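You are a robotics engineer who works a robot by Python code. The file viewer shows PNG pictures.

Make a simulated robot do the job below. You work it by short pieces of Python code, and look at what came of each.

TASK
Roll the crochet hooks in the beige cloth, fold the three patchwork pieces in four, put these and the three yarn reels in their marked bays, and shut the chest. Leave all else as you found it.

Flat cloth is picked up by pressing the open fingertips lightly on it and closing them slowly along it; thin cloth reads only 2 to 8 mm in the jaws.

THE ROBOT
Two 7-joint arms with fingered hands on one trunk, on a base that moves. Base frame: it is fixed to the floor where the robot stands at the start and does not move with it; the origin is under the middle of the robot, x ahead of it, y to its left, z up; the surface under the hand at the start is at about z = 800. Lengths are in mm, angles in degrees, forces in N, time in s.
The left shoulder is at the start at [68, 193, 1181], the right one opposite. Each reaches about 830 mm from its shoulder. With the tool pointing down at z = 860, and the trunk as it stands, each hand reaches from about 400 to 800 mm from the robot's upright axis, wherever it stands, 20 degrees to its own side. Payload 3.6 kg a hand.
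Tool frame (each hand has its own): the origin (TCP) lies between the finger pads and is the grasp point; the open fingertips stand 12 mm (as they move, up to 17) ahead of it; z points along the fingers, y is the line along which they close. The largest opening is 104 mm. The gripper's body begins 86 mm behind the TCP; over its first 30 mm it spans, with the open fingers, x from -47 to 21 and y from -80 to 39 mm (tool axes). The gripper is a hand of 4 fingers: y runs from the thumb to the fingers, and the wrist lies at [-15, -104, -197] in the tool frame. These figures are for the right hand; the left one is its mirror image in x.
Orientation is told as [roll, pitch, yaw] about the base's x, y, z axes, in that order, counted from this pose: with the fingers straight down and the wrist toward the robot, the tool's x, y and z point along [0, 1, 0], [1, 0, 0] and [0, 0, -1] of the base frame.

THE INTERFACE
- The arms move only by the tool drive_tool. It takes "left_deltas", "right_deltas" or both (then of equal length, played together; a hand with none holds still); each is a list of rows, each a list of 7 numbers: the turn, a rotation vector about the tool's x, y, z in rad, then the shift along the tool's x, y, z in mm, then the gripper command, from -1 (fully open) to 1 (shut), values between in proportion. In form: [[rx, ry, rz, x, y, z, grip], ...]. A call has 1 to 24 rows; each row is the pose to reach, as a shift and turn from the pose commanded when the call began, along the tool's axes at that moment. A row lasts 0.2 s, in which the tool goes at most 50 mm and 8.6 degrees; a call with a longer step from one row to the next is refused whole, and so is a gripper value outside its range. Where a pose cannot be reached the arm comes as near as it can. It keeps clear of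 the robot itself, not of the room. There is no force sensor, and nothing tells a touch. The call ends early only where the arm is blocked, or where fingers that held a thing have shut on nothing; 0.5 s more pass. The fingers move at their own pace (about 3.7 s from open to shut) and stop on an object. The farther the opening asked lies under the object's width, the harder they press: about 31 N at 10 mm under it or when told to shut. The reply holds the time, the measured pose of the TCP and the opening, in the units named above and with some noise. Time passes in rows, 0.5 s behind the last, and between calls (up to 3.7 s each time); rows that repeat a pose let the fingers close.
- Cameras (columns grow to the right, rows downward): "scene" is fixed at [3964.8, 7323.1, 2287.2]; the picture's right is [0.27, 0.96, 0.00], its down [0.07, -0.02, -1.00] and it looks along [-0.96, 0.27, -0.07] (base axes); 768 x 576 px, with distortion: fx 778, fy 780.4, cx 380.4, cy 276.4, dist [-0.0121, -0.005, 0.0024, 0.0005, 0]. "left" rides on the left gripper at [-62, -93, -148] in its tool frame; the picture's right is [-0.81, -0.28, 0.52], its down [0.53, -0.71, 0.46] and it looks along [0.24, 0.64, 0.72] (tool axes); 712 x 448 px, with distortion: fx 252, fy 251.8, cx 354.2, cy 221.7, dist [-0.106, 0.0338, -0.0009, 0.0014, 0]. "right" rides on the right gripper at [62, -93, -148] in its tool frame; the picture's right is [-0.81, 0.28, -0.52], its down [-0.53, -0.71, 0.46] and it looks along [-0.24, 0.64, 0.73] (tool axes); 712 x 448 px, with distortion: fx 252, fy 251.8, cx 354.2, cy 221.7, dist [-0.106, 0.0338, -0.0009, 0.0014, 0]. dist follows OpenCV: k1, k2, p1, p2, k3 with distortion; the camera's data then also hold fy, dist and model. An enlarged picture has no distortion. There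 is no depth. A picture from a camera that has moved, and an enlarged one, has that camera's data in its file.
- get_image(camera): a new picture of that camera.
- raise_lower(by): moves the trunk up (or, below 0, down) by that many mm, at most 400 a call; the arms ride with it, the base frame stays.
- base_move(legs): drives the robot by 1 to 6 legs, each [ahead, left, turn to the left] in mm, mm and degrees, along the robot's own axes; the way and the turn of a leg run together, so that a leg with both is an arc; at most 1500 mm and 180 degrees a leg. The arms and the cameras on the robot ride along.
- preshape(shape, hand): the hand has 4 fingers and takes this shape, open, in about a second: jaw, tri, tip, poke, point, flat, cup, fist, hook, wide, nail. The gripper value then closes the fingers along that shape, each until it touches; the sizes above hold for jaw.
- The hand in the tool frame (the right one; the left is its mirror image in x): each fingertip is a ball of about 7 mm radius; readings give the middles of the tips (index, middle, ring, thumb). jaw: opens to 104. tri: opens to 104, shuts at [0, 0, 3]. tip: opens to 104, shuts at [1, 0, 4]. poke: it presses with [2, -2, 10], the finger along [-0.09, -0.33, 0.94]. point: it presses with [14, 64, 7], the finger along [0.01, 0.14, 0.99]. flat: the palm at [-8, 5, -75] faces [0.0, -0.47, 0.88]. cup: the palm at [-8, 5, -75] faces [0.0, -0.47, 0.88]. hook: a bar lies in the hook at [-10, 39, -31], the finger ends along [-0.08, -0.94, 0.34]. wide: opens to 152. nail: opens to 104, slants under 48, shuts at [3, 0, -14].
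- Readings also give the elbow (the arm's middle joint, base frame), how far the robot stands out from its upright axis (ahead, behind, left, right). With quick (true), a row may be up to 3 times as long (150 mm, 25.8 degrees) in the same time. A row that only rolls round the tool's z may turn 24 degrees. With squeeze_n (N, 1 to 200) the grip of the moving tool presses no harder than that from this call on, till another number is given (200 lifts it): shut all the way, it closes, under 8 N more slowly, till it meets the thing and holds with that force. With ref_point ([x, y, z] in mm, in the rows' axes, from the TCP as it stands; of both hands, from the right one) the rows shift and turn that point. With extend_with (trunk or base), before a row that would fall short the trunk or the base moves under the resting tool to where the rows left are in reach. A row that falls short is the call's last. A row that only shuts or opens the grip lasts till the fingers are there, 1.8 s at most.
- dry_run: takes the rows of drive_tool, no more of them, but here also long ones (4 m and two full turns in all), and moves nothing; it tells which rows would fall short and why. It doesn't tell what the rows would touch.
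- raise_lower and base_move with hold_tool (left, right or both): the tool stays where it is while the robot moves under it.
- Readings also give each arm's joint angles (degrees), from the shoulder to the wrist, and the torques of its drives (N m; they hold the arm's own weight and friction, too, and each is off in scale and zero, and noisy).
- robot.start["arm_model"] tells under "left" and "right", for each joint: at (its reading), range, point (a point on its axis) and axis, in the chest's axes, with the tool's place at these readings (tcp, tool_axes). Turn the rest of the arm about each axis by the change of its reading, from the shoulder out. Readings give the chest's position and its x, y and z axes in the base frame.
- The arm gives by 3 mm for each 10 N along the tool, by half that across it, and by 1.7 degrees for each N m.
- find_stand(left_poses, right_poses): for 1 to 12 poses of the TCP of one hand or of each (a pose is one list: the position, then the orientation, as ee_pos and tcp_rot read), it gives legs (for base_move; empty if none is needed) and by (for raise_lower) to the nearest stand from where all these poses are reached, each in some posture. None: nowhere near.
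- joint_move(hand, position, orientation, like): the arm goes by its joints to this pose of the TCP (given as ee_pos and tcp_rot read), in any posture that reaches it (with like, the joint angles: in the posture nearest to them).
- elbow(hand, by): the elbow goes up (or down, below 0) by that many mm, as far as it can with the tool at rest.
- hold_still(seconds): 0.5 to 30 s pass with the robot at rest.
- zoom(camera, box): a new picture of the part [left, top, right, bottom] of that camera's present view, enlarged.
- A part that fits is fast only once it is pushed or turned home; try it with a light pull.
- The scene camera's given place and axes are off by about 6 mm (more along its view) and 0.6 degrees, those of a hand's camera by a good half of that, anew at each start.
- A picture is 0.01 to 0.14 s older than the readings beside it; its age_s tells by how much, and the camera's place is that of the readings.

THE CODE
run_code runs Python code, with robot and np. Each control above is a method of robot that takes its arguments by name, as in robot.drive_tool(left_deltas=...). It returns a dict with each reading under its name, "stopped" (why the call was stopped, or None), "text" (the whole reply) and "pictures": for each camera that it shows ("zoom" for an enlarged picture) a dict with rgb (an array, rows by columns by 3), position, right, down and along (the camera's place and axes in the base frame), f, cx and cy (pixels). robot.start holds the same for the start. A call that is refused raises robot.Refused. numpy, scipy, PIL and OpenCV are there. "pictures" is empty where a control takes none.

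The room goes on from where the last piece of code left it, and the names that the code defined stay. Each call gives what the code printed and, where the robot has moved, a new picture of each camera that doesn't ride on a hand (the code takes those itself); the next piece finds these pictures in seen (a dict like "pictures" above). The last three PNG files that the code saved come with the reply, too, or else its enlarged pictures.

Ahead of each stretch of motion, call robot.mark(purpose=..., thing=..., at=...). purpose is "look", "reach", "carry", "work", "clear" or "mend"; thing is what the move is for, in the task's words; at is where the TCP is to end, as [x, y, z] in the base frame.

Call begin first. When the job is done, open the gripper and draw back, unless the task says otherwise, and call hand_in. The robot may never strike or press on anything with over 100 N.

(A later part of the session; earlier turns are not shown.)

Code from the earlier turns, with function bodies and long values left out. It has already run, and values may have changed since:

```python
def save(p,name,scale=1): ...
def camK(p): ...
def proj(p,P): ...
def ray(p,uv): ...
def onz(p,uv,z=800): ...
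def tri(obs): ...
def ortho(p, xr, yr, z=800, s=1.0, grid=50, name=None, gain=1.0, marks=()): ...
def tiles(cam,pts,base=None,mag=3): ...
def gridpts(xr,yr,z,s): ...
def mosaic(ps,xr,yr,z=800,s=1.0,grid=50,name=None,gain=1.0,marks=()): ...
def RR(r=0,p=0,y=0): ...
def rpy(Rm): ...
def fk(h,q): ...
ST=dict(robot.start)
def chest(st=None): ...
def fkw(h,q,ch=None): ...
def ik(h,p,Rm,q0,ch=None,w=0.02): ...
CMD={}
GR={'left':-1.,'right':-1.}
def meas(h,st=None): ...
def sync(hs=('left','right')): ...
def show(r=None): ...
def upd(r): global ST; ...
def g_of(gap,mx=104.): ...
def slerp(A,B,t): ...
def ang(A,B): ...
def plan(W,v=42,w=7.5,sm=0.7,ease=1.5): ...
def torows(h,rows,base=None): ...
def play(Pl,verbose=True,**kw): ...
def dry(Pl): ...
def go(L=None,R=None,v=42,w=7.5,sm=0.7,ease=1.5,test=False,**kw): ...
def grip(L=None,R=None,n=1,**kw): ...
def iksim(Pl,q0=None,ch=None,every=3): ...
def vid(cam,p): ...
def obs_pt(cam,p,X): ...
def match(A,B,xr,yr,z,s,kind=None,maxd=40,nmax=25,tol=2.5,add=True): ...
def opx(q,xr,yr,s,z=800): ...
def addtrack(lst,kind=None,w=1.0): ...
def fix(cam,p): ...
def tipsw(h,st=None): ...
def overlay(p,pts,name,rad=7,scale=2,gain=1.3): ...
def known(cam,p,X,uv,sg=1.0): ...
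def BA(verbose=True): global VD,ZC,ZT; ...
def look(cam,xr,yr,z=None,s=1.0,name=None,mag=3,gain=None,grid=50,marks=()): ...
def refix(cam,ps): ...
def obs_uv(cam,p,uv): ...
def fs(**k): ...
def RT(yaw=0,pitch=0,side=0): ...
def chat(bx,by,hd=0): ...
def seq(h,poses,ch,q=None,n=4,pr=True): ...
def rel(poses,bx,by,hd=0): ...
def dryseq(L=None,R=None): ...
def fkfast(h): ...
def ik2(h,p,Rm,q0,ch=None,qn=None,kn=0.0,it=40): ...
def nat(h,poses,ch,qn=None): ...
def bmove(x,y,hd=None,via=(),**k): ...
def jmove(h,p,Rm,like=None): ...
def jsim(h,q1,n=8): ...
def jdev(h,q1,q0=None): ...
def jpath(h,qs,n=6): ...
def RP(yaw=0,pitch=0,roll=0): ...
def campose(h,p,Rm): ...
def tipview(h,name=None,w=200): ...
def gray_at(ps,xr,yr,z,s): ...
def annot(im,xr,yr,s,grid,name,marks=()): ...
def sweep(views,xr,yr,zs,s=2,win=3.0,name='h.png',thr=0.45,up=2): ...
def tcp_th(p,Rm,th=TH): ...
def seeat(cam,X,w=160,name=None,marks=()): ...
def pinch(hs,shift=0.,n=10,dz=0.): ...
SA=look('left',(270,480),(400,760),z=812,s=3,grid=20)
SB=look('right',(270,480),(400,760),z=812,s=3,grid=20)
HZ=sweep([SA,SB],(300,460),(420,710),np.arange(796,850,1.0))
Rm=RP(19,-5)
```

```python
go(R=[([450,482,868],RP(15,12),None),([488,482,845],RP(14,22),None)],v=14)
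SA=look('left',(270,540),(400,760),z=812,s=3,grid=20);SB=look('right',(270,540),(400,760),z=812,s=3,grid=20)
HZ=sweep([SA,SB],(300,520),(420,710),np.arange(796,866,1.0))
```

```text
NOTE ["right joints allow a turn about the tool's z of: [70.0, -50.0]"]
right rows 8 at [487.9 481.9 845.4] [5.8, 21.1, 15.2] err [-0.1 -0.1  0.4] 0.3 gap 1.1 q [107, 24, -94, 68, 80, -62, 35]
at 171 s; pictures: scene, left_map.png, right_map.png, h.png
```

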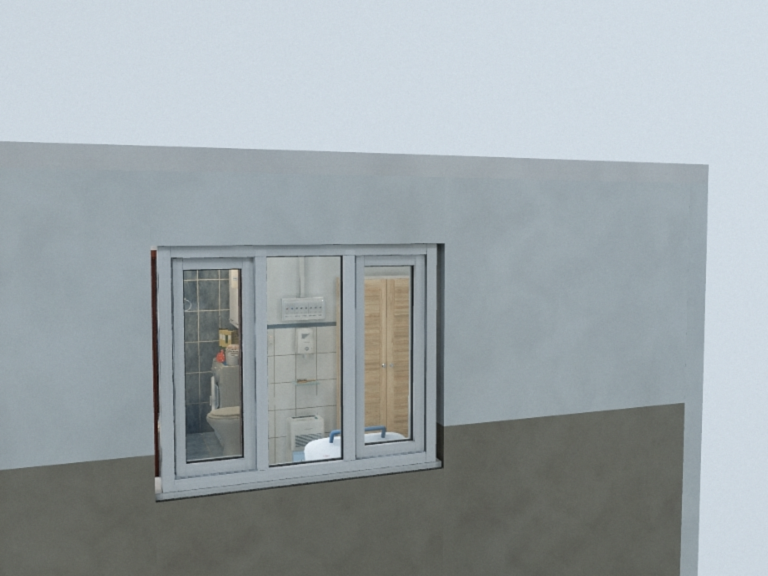

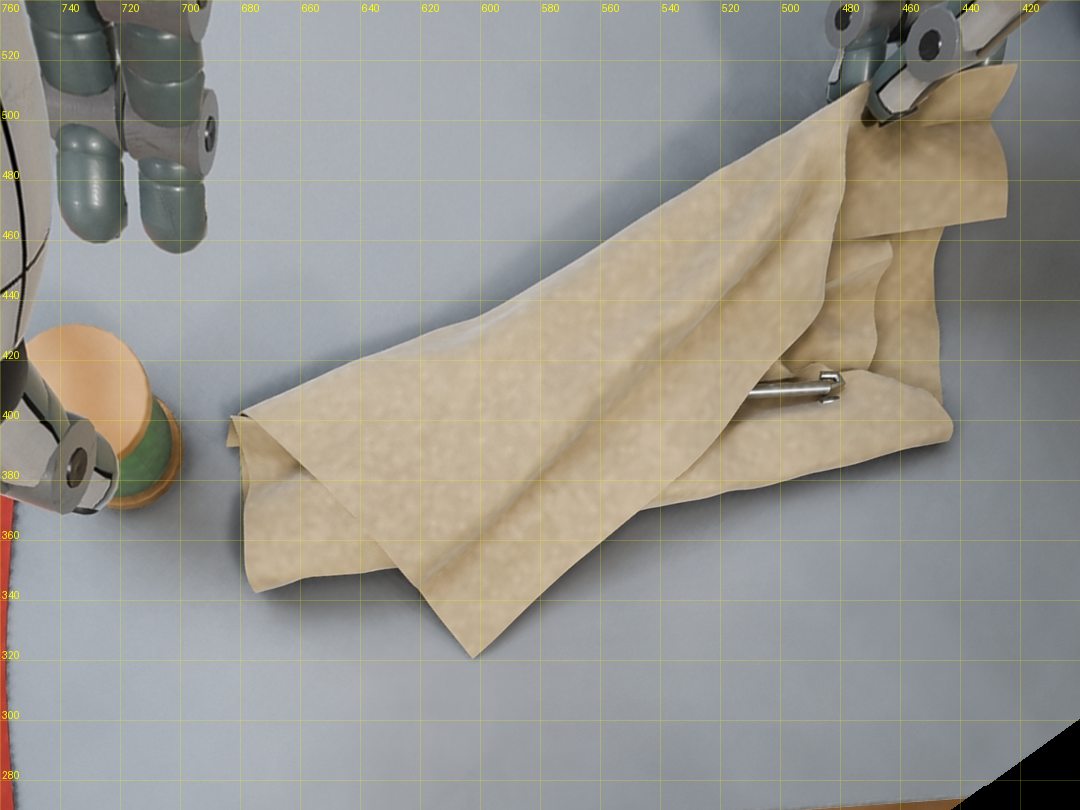

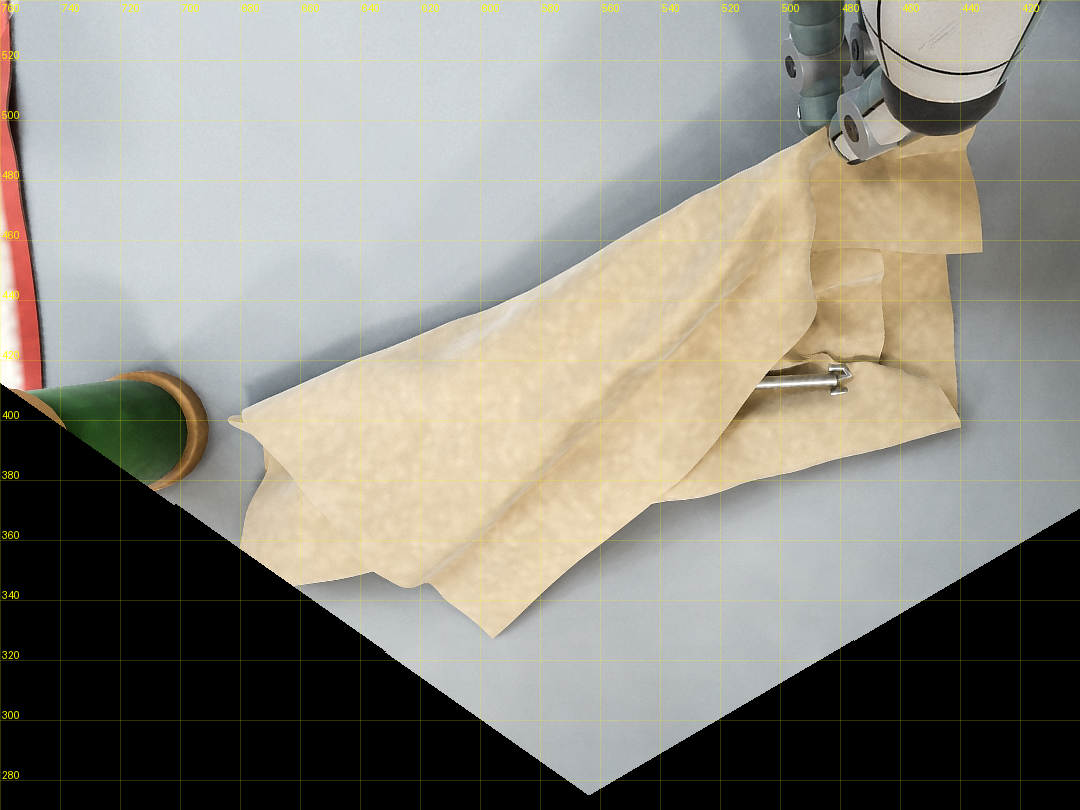

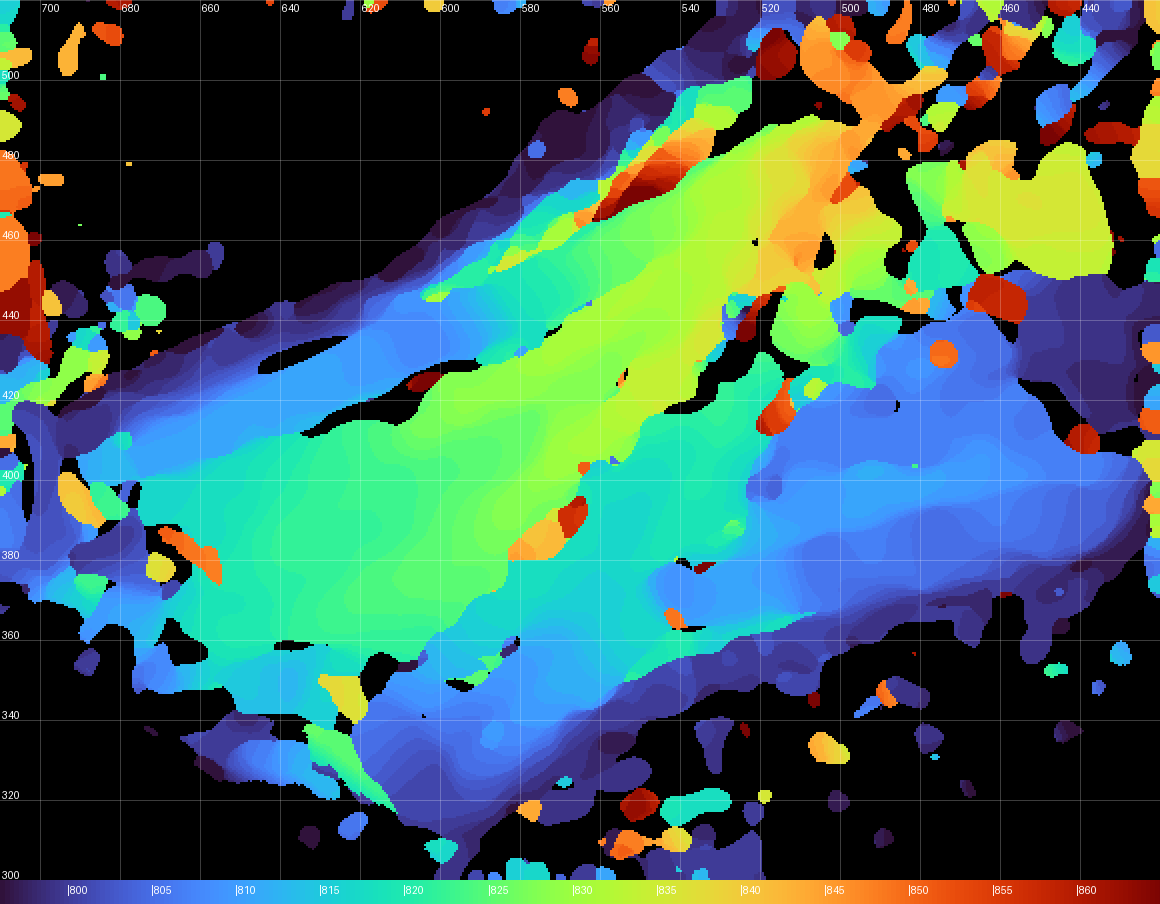

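```python
seeat('left',[352,608,812],100,name='a.png');seeat('right',[365,600,812],130,name='b.png')
for x in range(320,390,8): print(x,[HZ(x,y) for y in range(650,550,-10)])
```

```text
320 [nan, nan, 811.0, 800.0, 801.0, 801.0, 802.0, 798.0, 799.0, nan]
328 [803.0, 810.0, 801.0, 824.0, 802.0, 801.0, 805.0, 803.0, 799.0, 798.0]
336 [800.0, 808.5, 825.0, 805.0, 804.0, 805.0, 806.0, 808.0, 803.0, 798.0]
344 [814.0, 814.0, 816.0, 836.0, 807.0, 808.0, 807.0, 810.0, 810.0, 808.0]
352 [815.0, 813.0, 816.0, 818.0, 810.0, 813.0, 825.0, 810.0, 812.0, 813.0]
360 [820.0, 821.0, 822.0, 822.0, 822.0, 814.0, 816.0, 812.0, 812.0, 815.0]
368 [819.0, 821.0, 823.0, 824.0, 824.0, 824.0, 817.0, 817.0, 816.0, 816.0]
376 [820.0, 821.0, 822.0, 824.0, 825.0, 825.0, 825.0, 818.0, 817.0, 816.0]
384 [820.0, 822.0, 822.0, 822.0, 824.0, 825.0, 827.0, 844.0, 842.0, 817.0]
at 171 s; pictures: a.png, b.png
```

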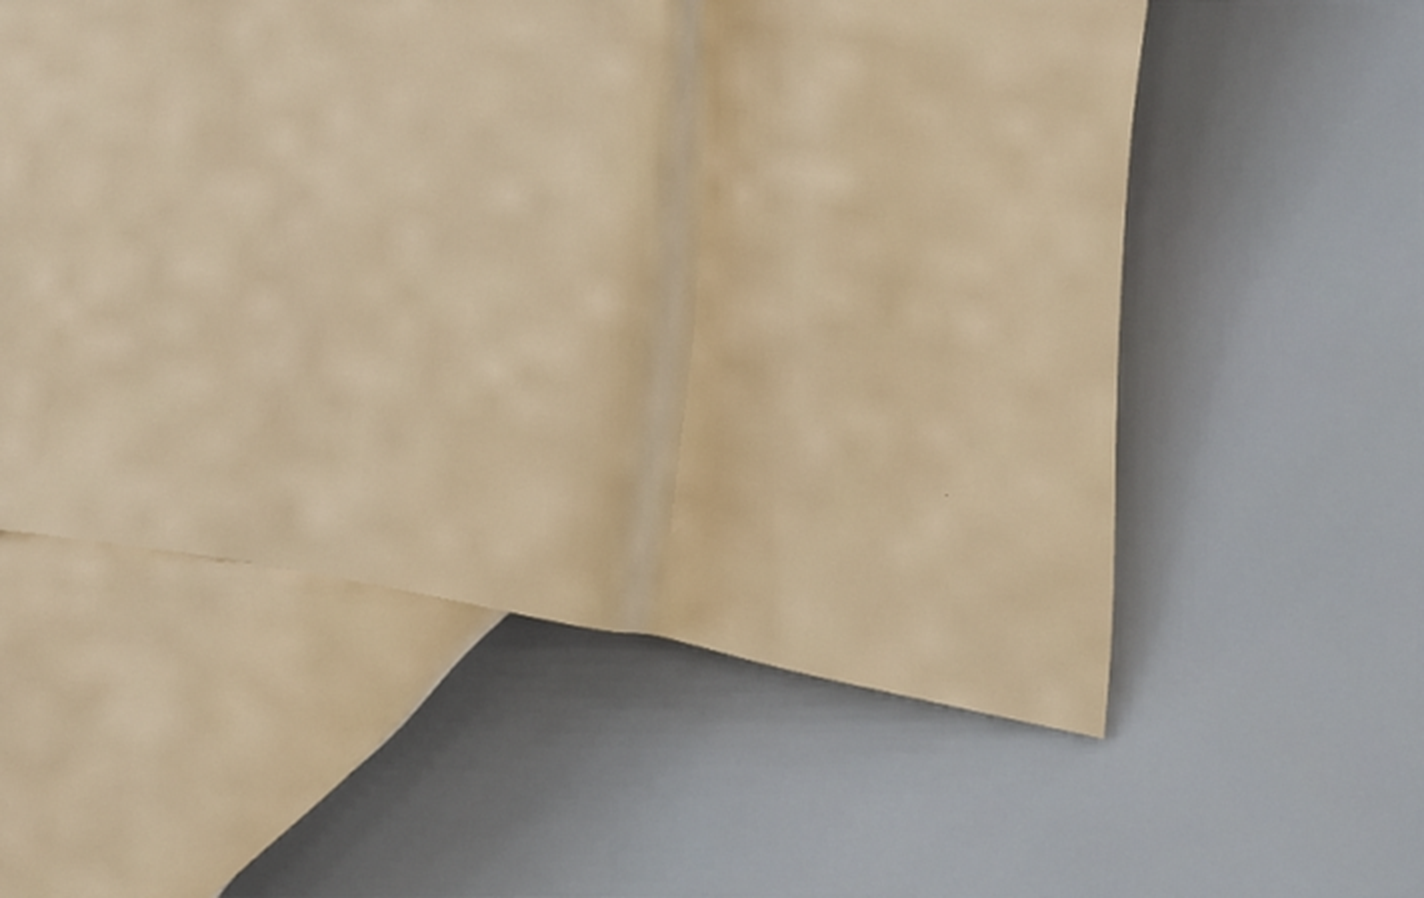

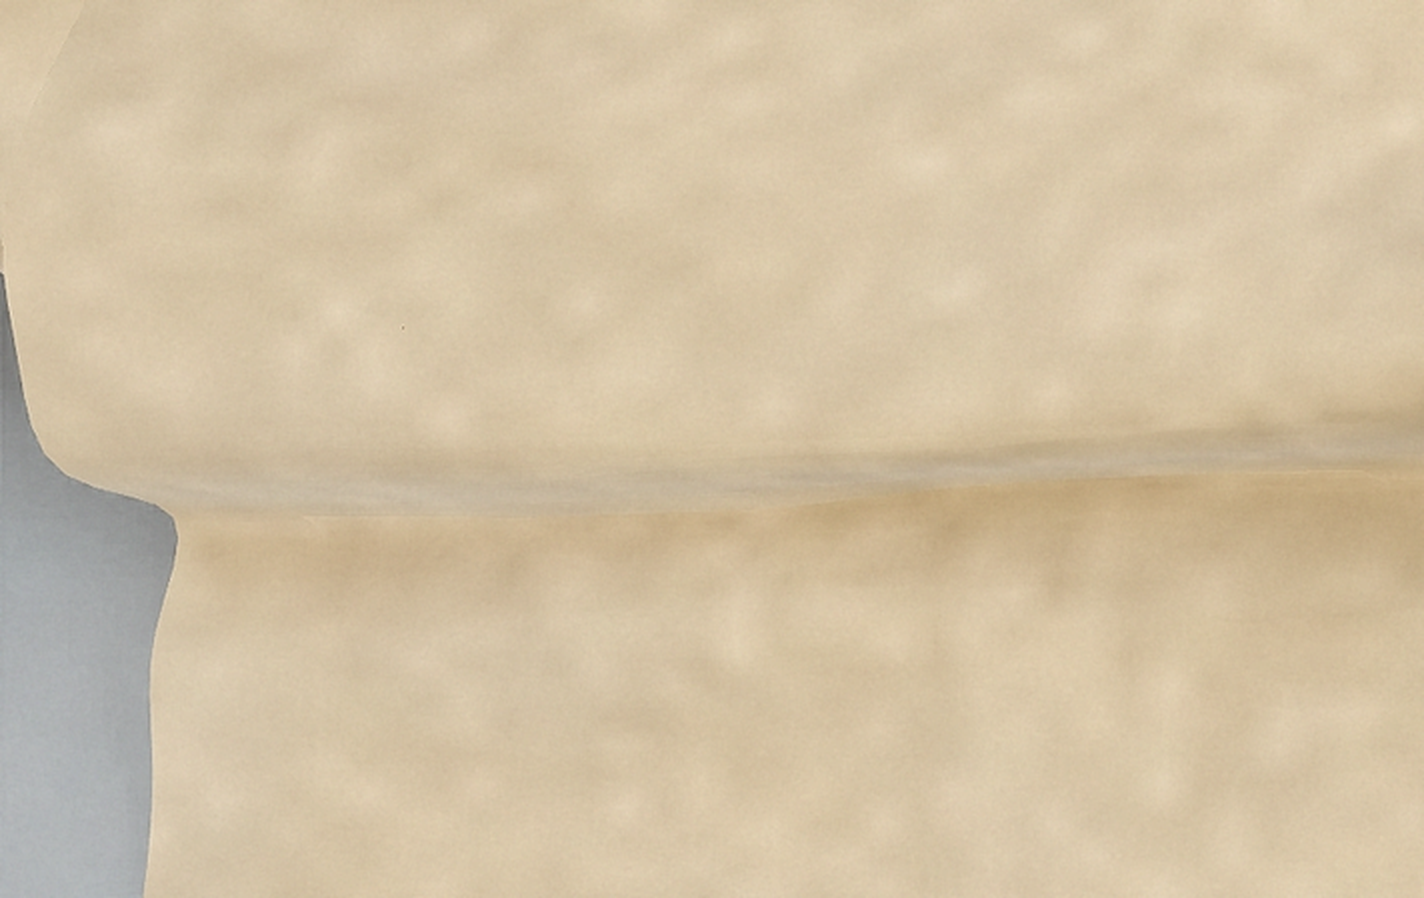

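```python
robot.mark(purpose='mend',thing='beige cloth, corner of the outer layer',at=[337,596,812])
upd(robot.preshape(shape='tip',hand='left'));GR['left']=-1.
g=g_of(42)
Pl=go(L=[([340,610,860],RP(-85),g),([337,596,830],RP(-88),g),([337,596,811.5],None,None)],v=[30,20,8],test=True,sm=0.4)
play(Pl);print(ST['left_fingertips'],tipsw('left').round(1))
tipview('left',w=260,name='a.png')
pinch(['left'],n=9)
print(ST['left_fingertips'])
tipview('left',w=260,name='b.png');
```

```text
rows 16
every row is in reach
left fingertips at the last pose, as now bent (base frame): [[339.0, 539.0, 809.0], [346.0, 601.0, 855.0], [362.0, 604.0, 865.0], [335.0, 655.0, 810.0]]
NOTE ["left joints allow a turn about the tool's z of: [100.0, -10.0]"]
left rows 16 at [336.7 596.2 812. ] [-0.2, -0.1, -87.8] err [-0.3  0.2  0.5] 0.3 gap 40.2 q [110, 40, -112, 100, 106, -34, -42]
[[0.1, 26.5, 4.1], [9.2, -4.1, -46.9], [26.2, -7.1, -55.1], [-0.5, -28.0, 3.6]] [[337.8 569.7 807.9]
 [345.9 600.7 858.9]
 [362.8 604.4 867. ]
 [335.1 624.2 808.4]]
NOTE ["left joints allow a turn about the tool's z of: [100.0, -10.0]"]
left rows 9 at [336.5 596.3 811.6] [-0.1, -0.1, -87.9] err [-0.5  0.3  0.1] 0.2 gap 4.1 q [110, 40, -112, 100, 105, -34, -42]
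[[-3.1, 6.3, 3.2], [7.8, -3.1, -56.2], [24.8, -5.3, -64.0], [1.5, -1.8, 0.9]]
at 179 s; pictures: scene, a.png, b.png
```

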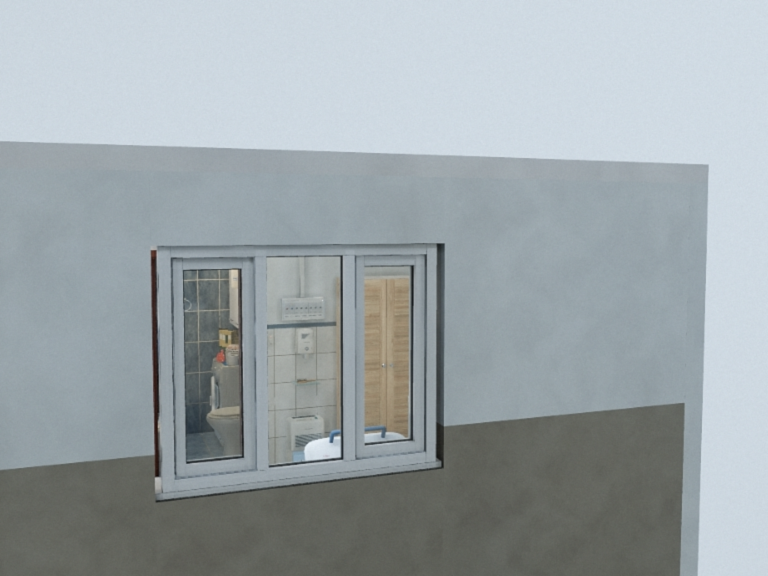

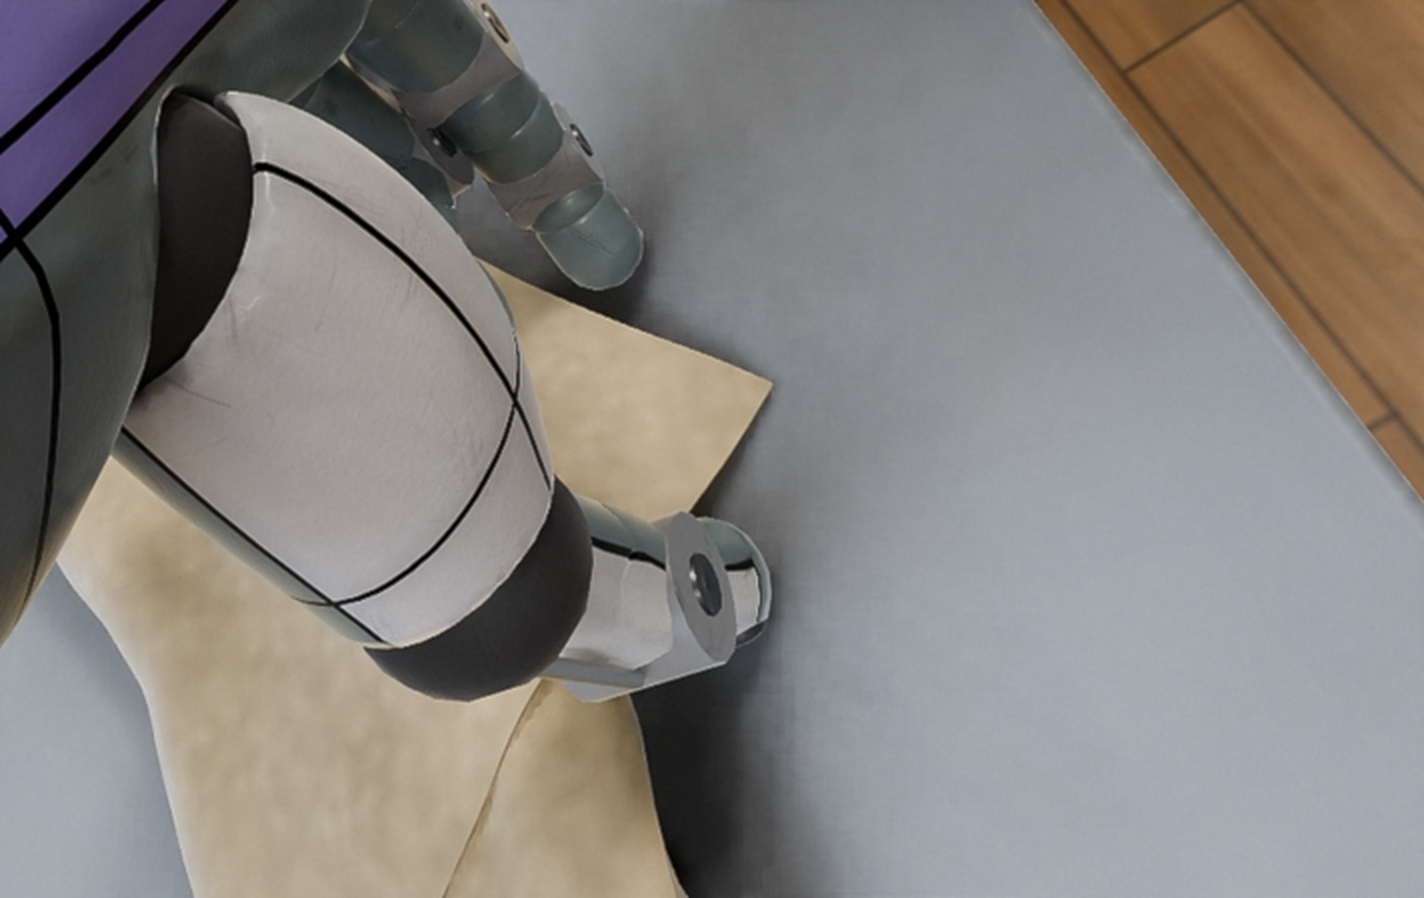

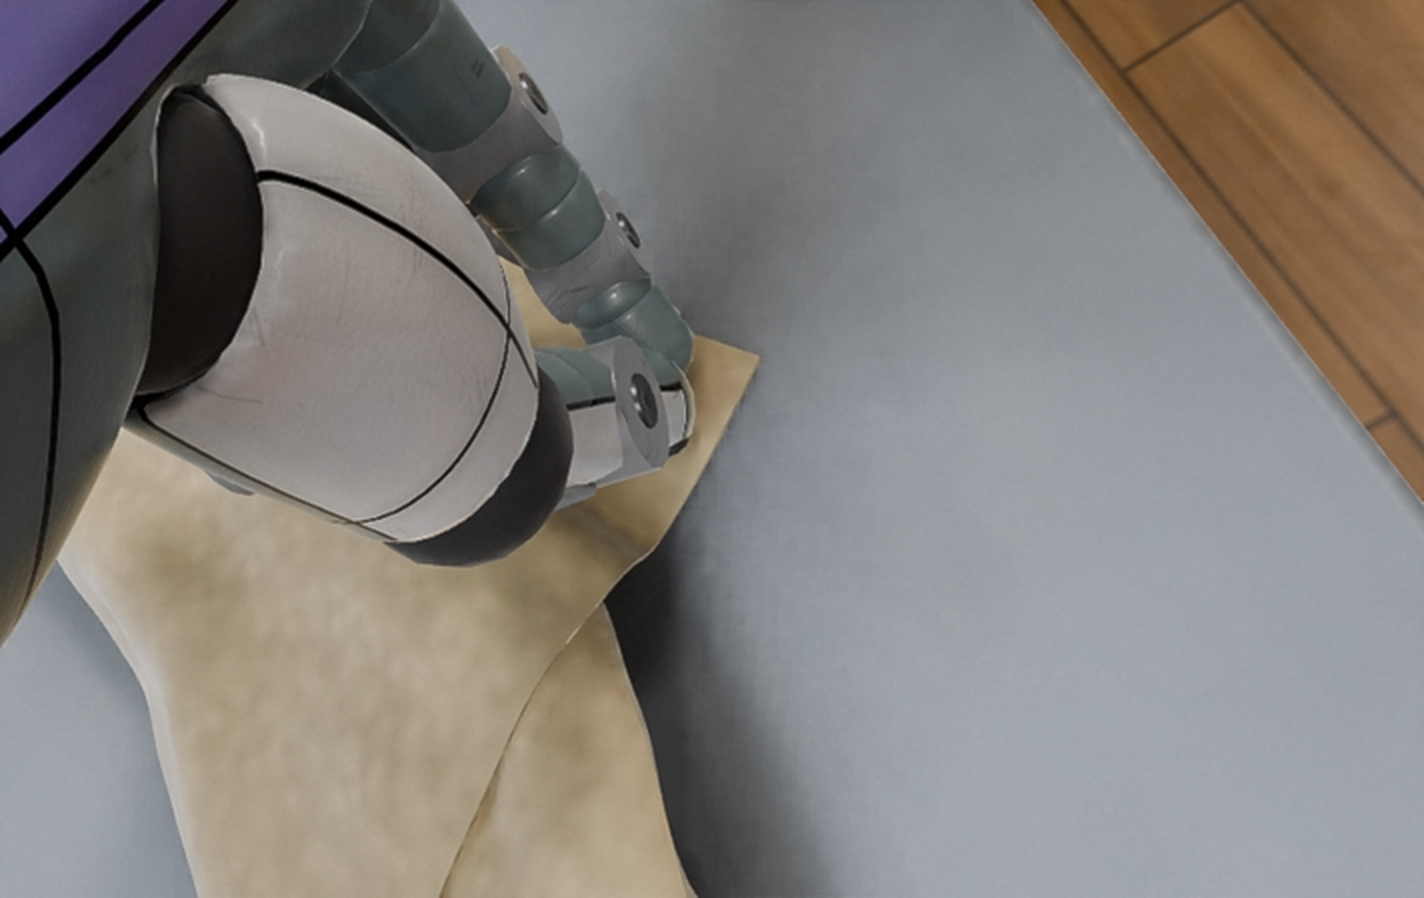

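```python
show()
import inspect
pl=robot.get_image(camera='left'); pr=robot.get_image(camera='right')
from PIL import Image
Image.fromarray(pl['pictures']['left']['rgb']).resize((1424,896)).save('l.png')
Image.fromarray(pr['pictures']['right']['rgb']).resize((1424,896)).save('r.png')
```

```text
t 179.3 stopped None base [-111.5, 549.4, 0.8] chest [-59.5, 546.9, 1188.7] bow 27.2
  left [336.5, 596.3, 811.6] [-0.1, -0.1, -87.9] gap 4.1 tip q [109.6, 39.5, -111.7, 100.2, 105.4, -33.6, -42.5] elb [207.0, 921.0, 1135.0]
  right [487.9, 482.0, 845.1] [5.7, 21.0, 15.1] gap 1.1 jaw q [106.9, 24.0, -94.4, 68.5, 79.4, -62.4, 35.5] elb [254.0, 258.0, 1124.0]
at 179 s; pictures: l.png, r.png
```

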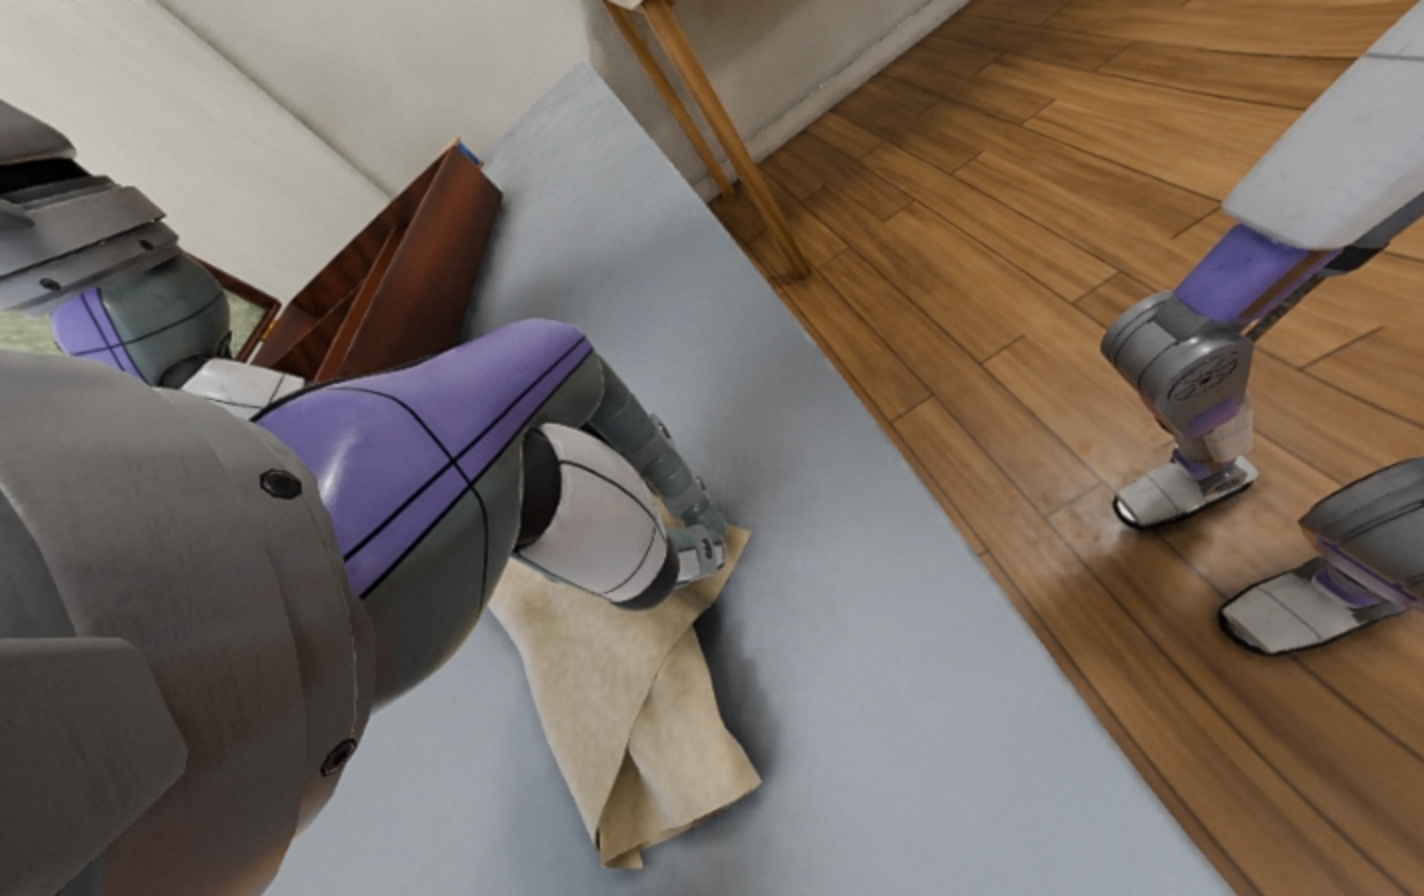

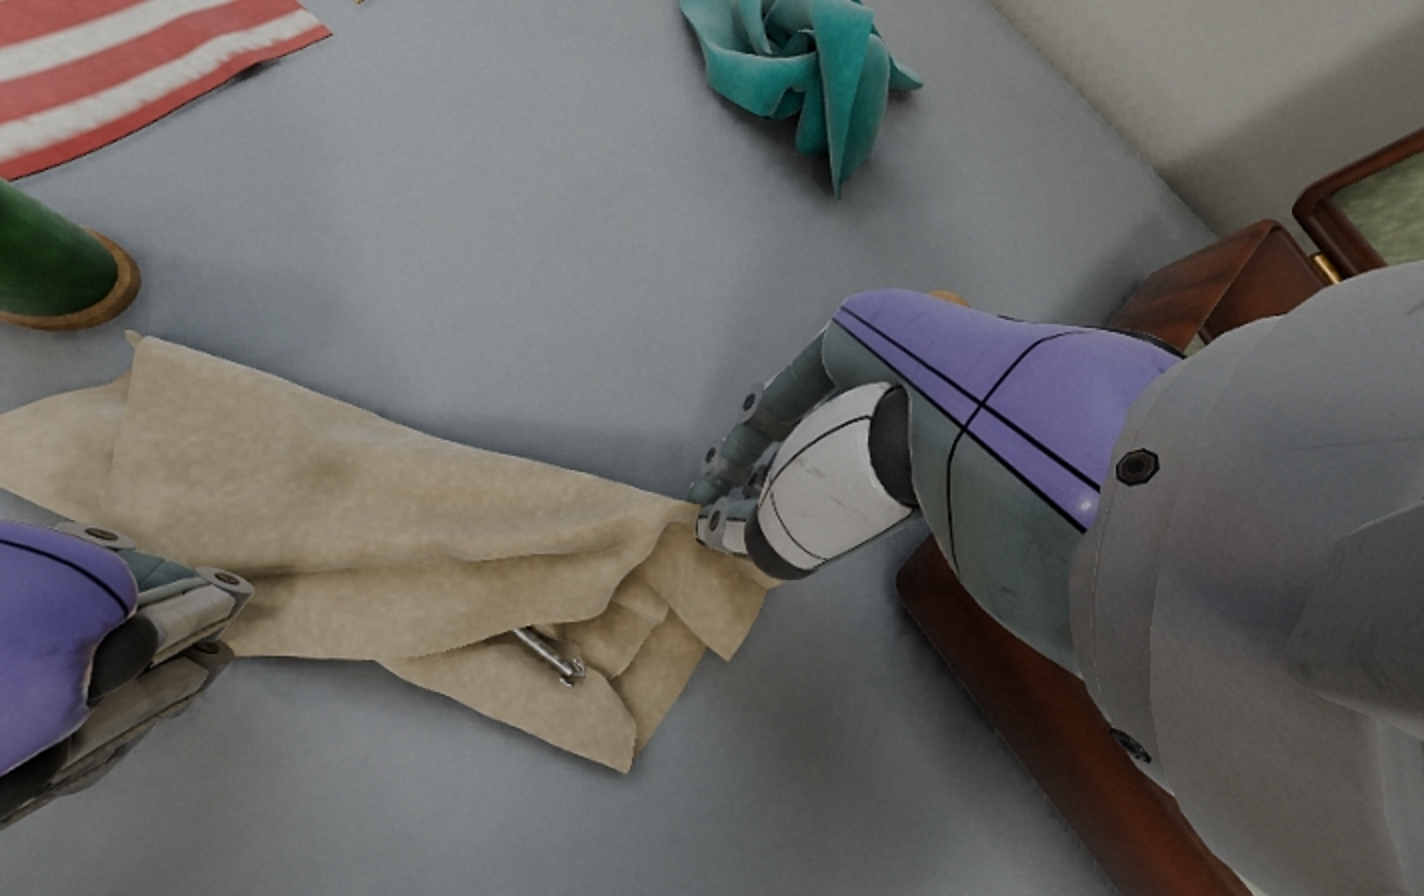

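```python
print(CMD['left'][0], rpy(CMD['left'][1]), GR)
robot.mark(purpose='mend',thing='beige cloth (open the loose roll again)',at=[345,605,860])
go(L=[([345,605,858],RP(-85),None)],v=14)
show()
tipview('left',w=260,name='l.png')
seeat('right',[345,605,850],w=260,name='r.png')
```

```text
[337.  596.  811.5] [  0.   0. -88.] {'left': np.float64(1.0), 'right': np.float64(1.0)}
STOPPED clock: 180.6
left_ee_pos: [344.6, 604.6, 856.9]
left_tcp_rot: [0.1, -0.1, -85.2]
left_finger_gap: 0.0
left_shape: tip
left_fingertips: [[-2.2, 5.5, 4.0], [9.7, -3.9, -50.3], [26.0, -7.2, -57.9], [0.8, -3.5, 3.0]]
left_joint angles: [115.6, 42.3, -111.5, 104.0, 106.3, -35.8, -37.8]
left_joint torques: [12.95, -0.33, 6.4, 0.01, 0.32, 0.44, -0.01]
left_elbow: [201.0, 933.0, 1163.0]
right_ee_pos: [487.8, 482.0, 845.1]
right_tcp_rot: [5.7, 21.0, 15.1]
right_finger_gap: 1.1
right_shape: jaw
right_fingertips: [[7.6, 8.0, 4.1], [-11.0, 4.5, 1.9], [-27.5, 3.1, 0.9], [1.4, -0.5, 0.5]]
right_joint angles: [106.8, 24.0, -94.5, 68.3, 79.4, -62.3, 35.5]
right_joint torques: [17.72, 0.16, 6.86, 0.66, -0.1, 0.41, 0.05]
right_elbow: [254.0, 259.0, 1125.0]
left joints allow a turn about the tool's z of: [100.0, -10.0]
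trunk travel left (down, up): [-413.0, 123.0]
robot x, y, heading: [-111.5, 549.4, 0.8]
stands out: [670.0, 260.0, 460.0, 360.0]
chest position: [-59.8, 546.9, 1189.5]
chest axes: [[0.8899, 0.013, -0.456], [-0.0146, 0.9999, 0.0], [0.4559, 0.0066, 0.89]]
stopped in row 5 (left hand): the held thing left the tool; the commanded pose is now the measured one
left rows 5 at [344.6 604.6 856.9] [0.1, -0.1, -85.2] err [0. 0. 0.] 0.0 gap 0.0 q [116, 42, -112, 104, 106, -36, -38]
t 180.6 stopped stopped in row 5 (left hand): the held thing left the tool; the commanded pose is now the measured one base [-111.5, 549.4, 0.8] chest [-59.8, 546.9, 1189.5] bow 27.1
  left [344.6, 604.6, 856.9] [0.1, -0.1, -85.2] gap 0.0 tip q [115.6, 42.3, -111.5, 104.0, 106.3, -35.8, -37.8] elb [201.0, 933.0, 1163.0]
  right [487.8, 482.0, 845.1] [5.7, 21.0, 15.1] gap 1.1 jaw q [106.8, 24.0, -94.5, 68.3, 79.4, -62.3, 35.5] elb [254.0, 259.0, 1125.0]
at 181 s; pictures: scene, l.png, r.png
```

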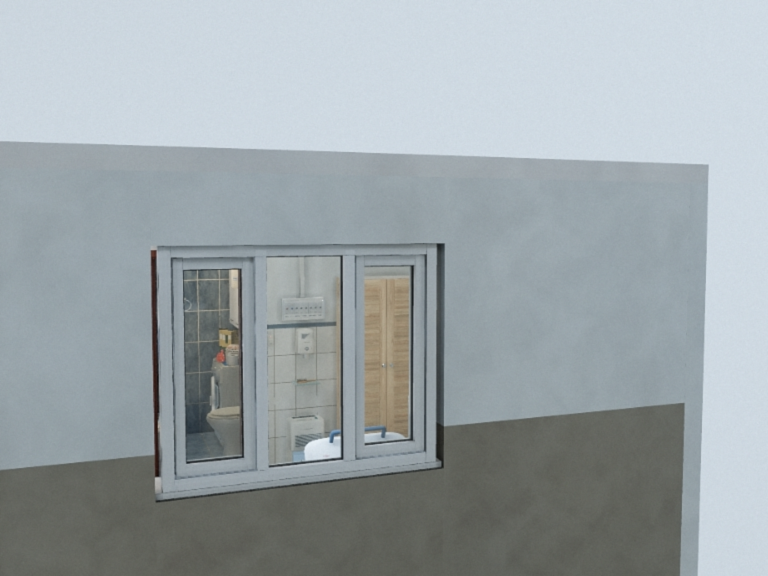

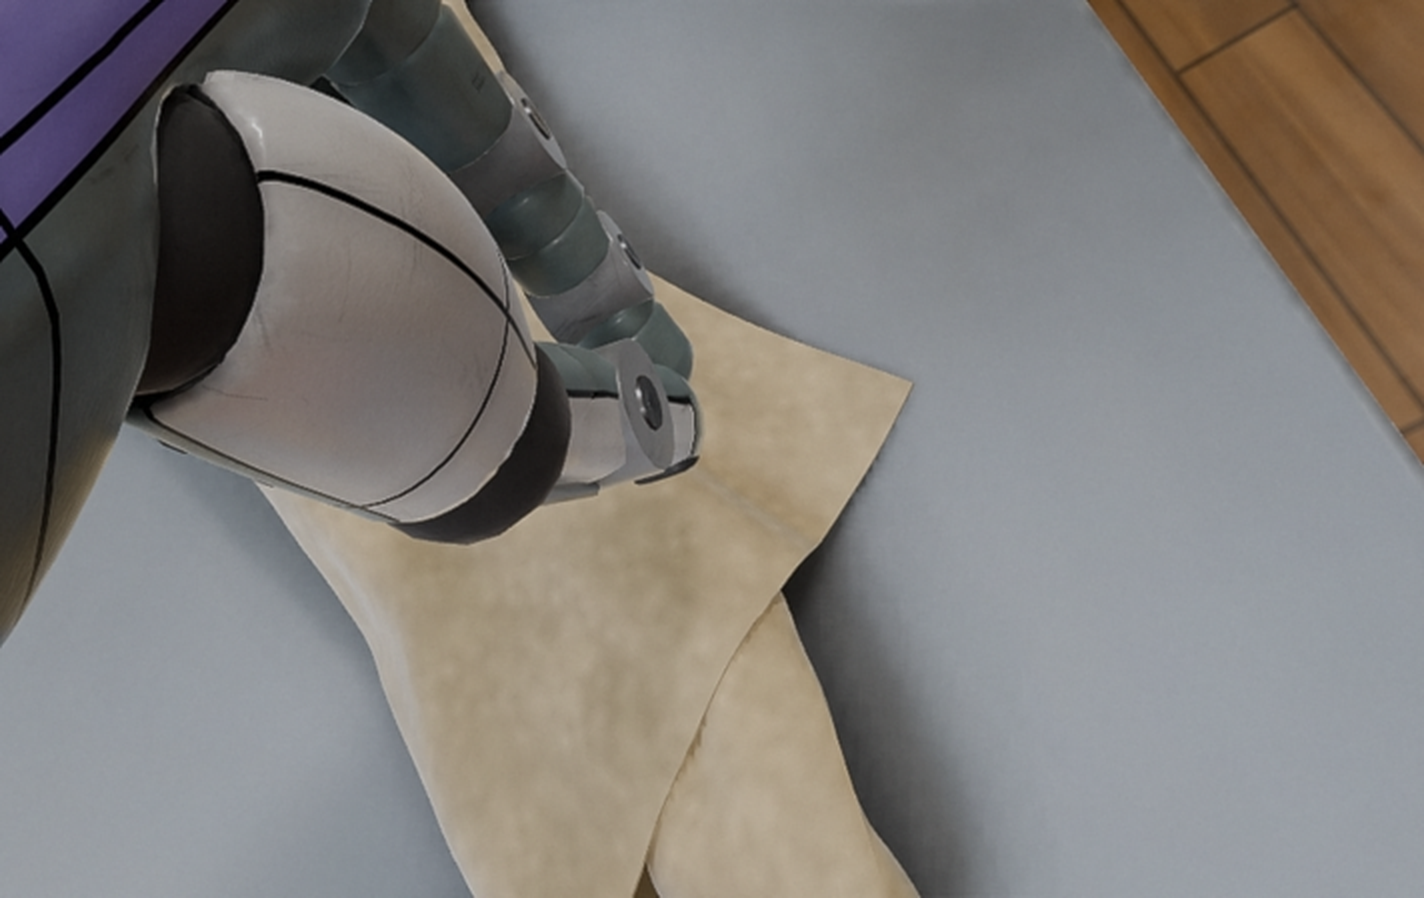

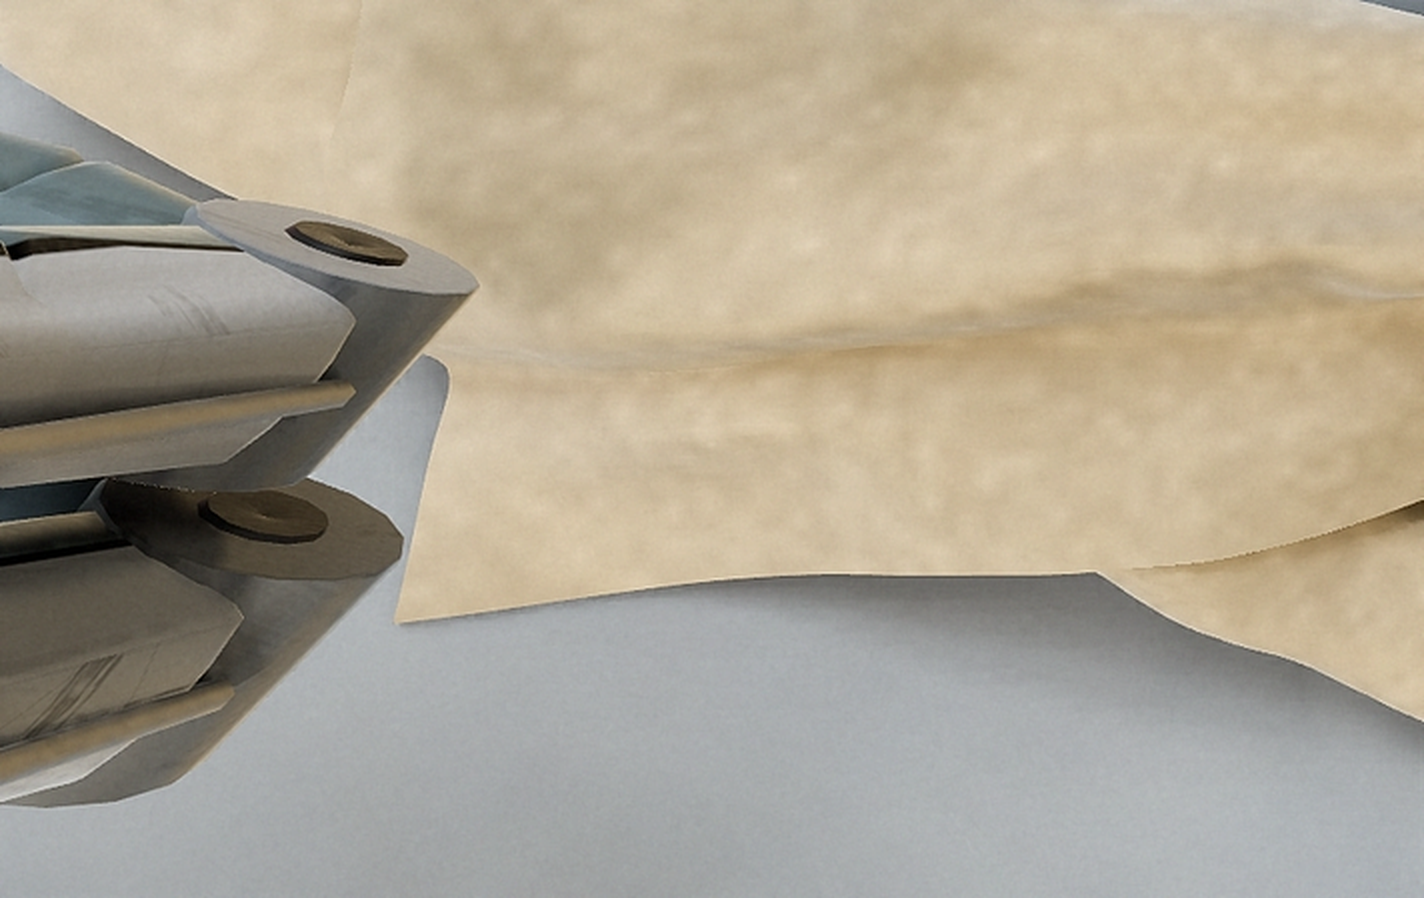

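```python
SA=look('left',(290,520),(430,720),z=815,s=3,grid=20,name='l.png')
SB=look('right',(290,520),(430,720),z=815,s=3,grid=20,name='r.png')
HZ=sweep([SA,SB],(290,520),(430,720),np.arange(795,860,1.0))
```

```text
at 181 s; pictures: l.png, r.png, h.png
```

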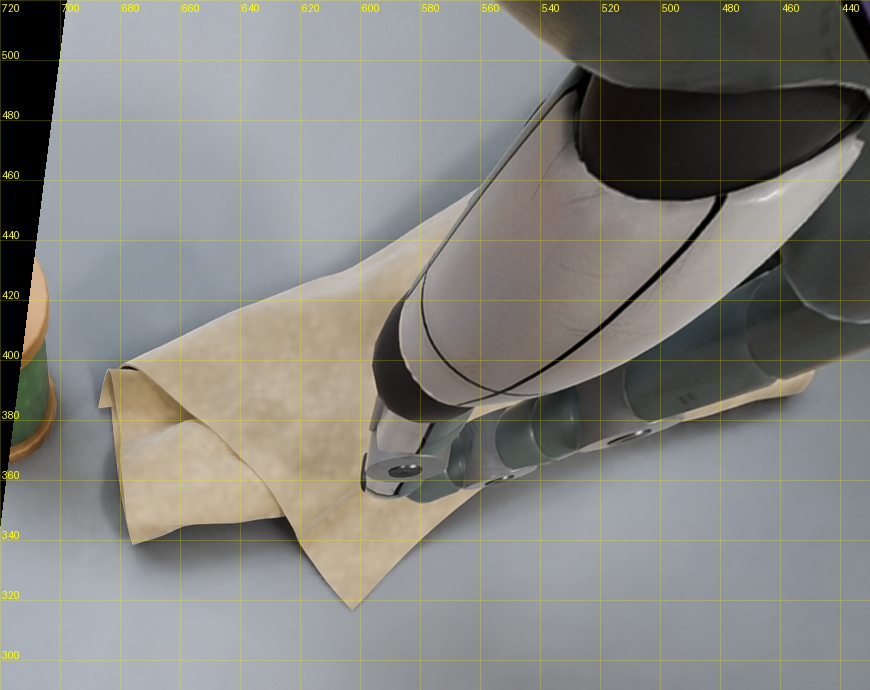

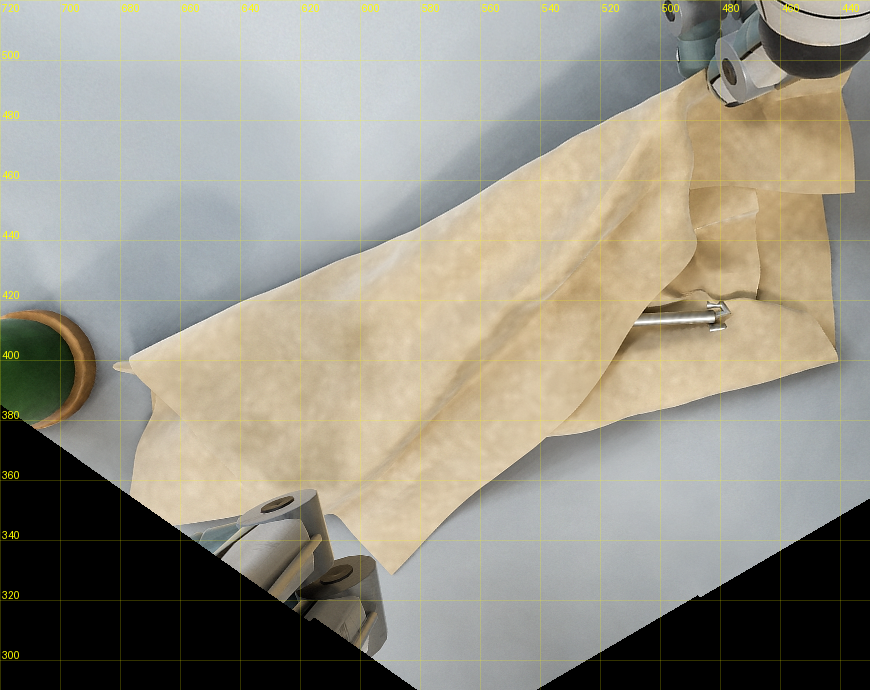

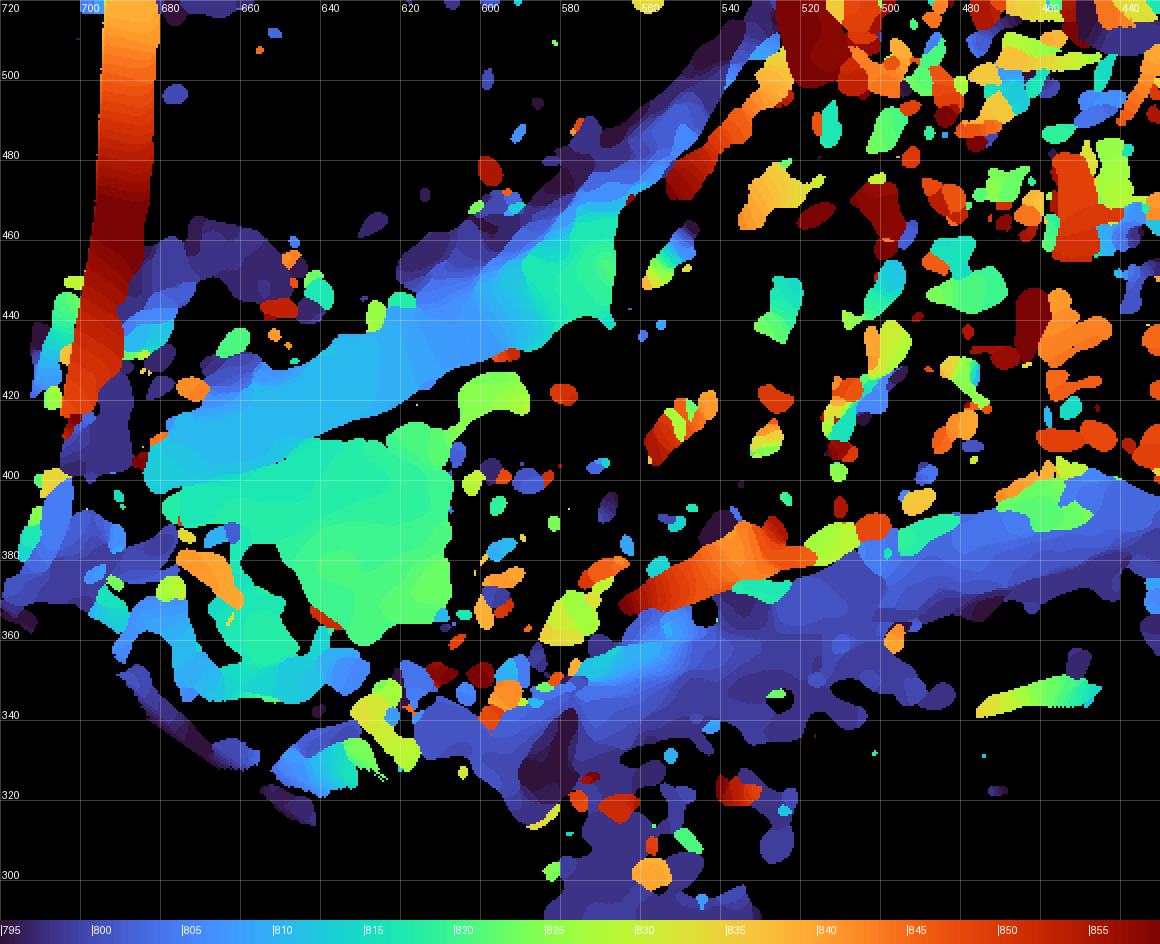

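```python
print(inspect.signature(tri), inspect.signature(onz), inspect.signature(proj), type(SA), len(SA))
def cam_of(S):
    p=S[0] if isinstance(S,list) else S
    return np.array(p['position'])
cA=cam_of(SA); cB=cam_of(SB); print(cA,cB)
def tri2(a,b,z=815,cA=None,cB=None):
    # a,b: map coordinates (x,y) at plane z in the two views
    da=np.array([a[0],a[1],z])-cA; db=np.array([b[0],b[1],z])-cB
    A=np.stack([da,-db],1); t=np.linalg.lstsq(A,cB-cA,rcond=None)[0]
    P=cA+t[0]*da; Q=cB+t[1]*db
    return ((P+Q)/2).round(1), round(float(np.linalg.norm(P-Q)),1)
print('corner',tri2((317,602.7),(328.7,589.3),815,cA,cB))
print('ridge end',tri2((339,620.5),(348,608),815,cA,cB))
print('ridge end b',tri2((343,622),(349,610),815,cA,cB))
print('edge x bundle',tri2((348,625),(349,612),815,cA,cB))
for zz in [801,805,810,815,820,825]:
    t=(zz-cA[2])/(815-cA[2]); print(zz,(cA+t*(np.array([339,620.5,815])-cA)).round(1),(cA+t*(np.array([347,624.5,815])-cA)).round(1))
print(tipsw('left'))
```

```text
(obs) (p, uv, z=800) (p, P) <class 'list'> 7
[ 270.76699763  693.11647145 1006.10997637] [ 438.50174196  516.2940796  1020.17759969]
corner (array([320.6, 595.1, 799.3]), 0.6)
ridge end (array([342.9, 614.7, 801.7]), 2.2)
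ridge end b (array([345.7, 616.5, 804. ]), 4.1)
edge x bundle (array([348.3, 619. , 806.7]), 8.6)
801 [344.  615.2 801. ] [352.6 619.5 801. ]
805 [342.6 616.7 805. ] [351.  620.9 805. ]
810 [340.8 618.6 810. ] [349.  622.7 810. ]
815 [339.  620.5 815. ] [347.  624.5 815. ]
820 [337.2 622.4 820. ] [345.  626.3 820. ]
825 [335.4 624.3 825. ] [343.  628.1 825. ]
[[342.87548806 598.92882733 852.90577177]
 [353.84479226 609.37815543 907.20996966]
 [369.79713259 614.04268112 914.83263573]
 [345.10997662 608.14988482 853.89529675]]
at 181 s; pictures: none, as the robot has not moved
```

```python
robot.mark(purpose='mend',thing='beige cloth (corner of the outer layer)',at=[349,578,809])
g=g_of(30); print(g)
Pl=go(L=[([349,578,840],RP(-47),g),([349,578,824],RP(-47),g)],v=[14,8],w=6,test=True)
```

```text
0.42307692307692313
rows 10
every row is in reach
left fingertips at the last pose, as now bent (base frame): [[351.0, 573.0, 820.0], [353.0, 587.0, 874.0], [362.0, 600.0, 882.0], [347.0, 582.0, 821.0]]
at 181 s; pictures: scene
```

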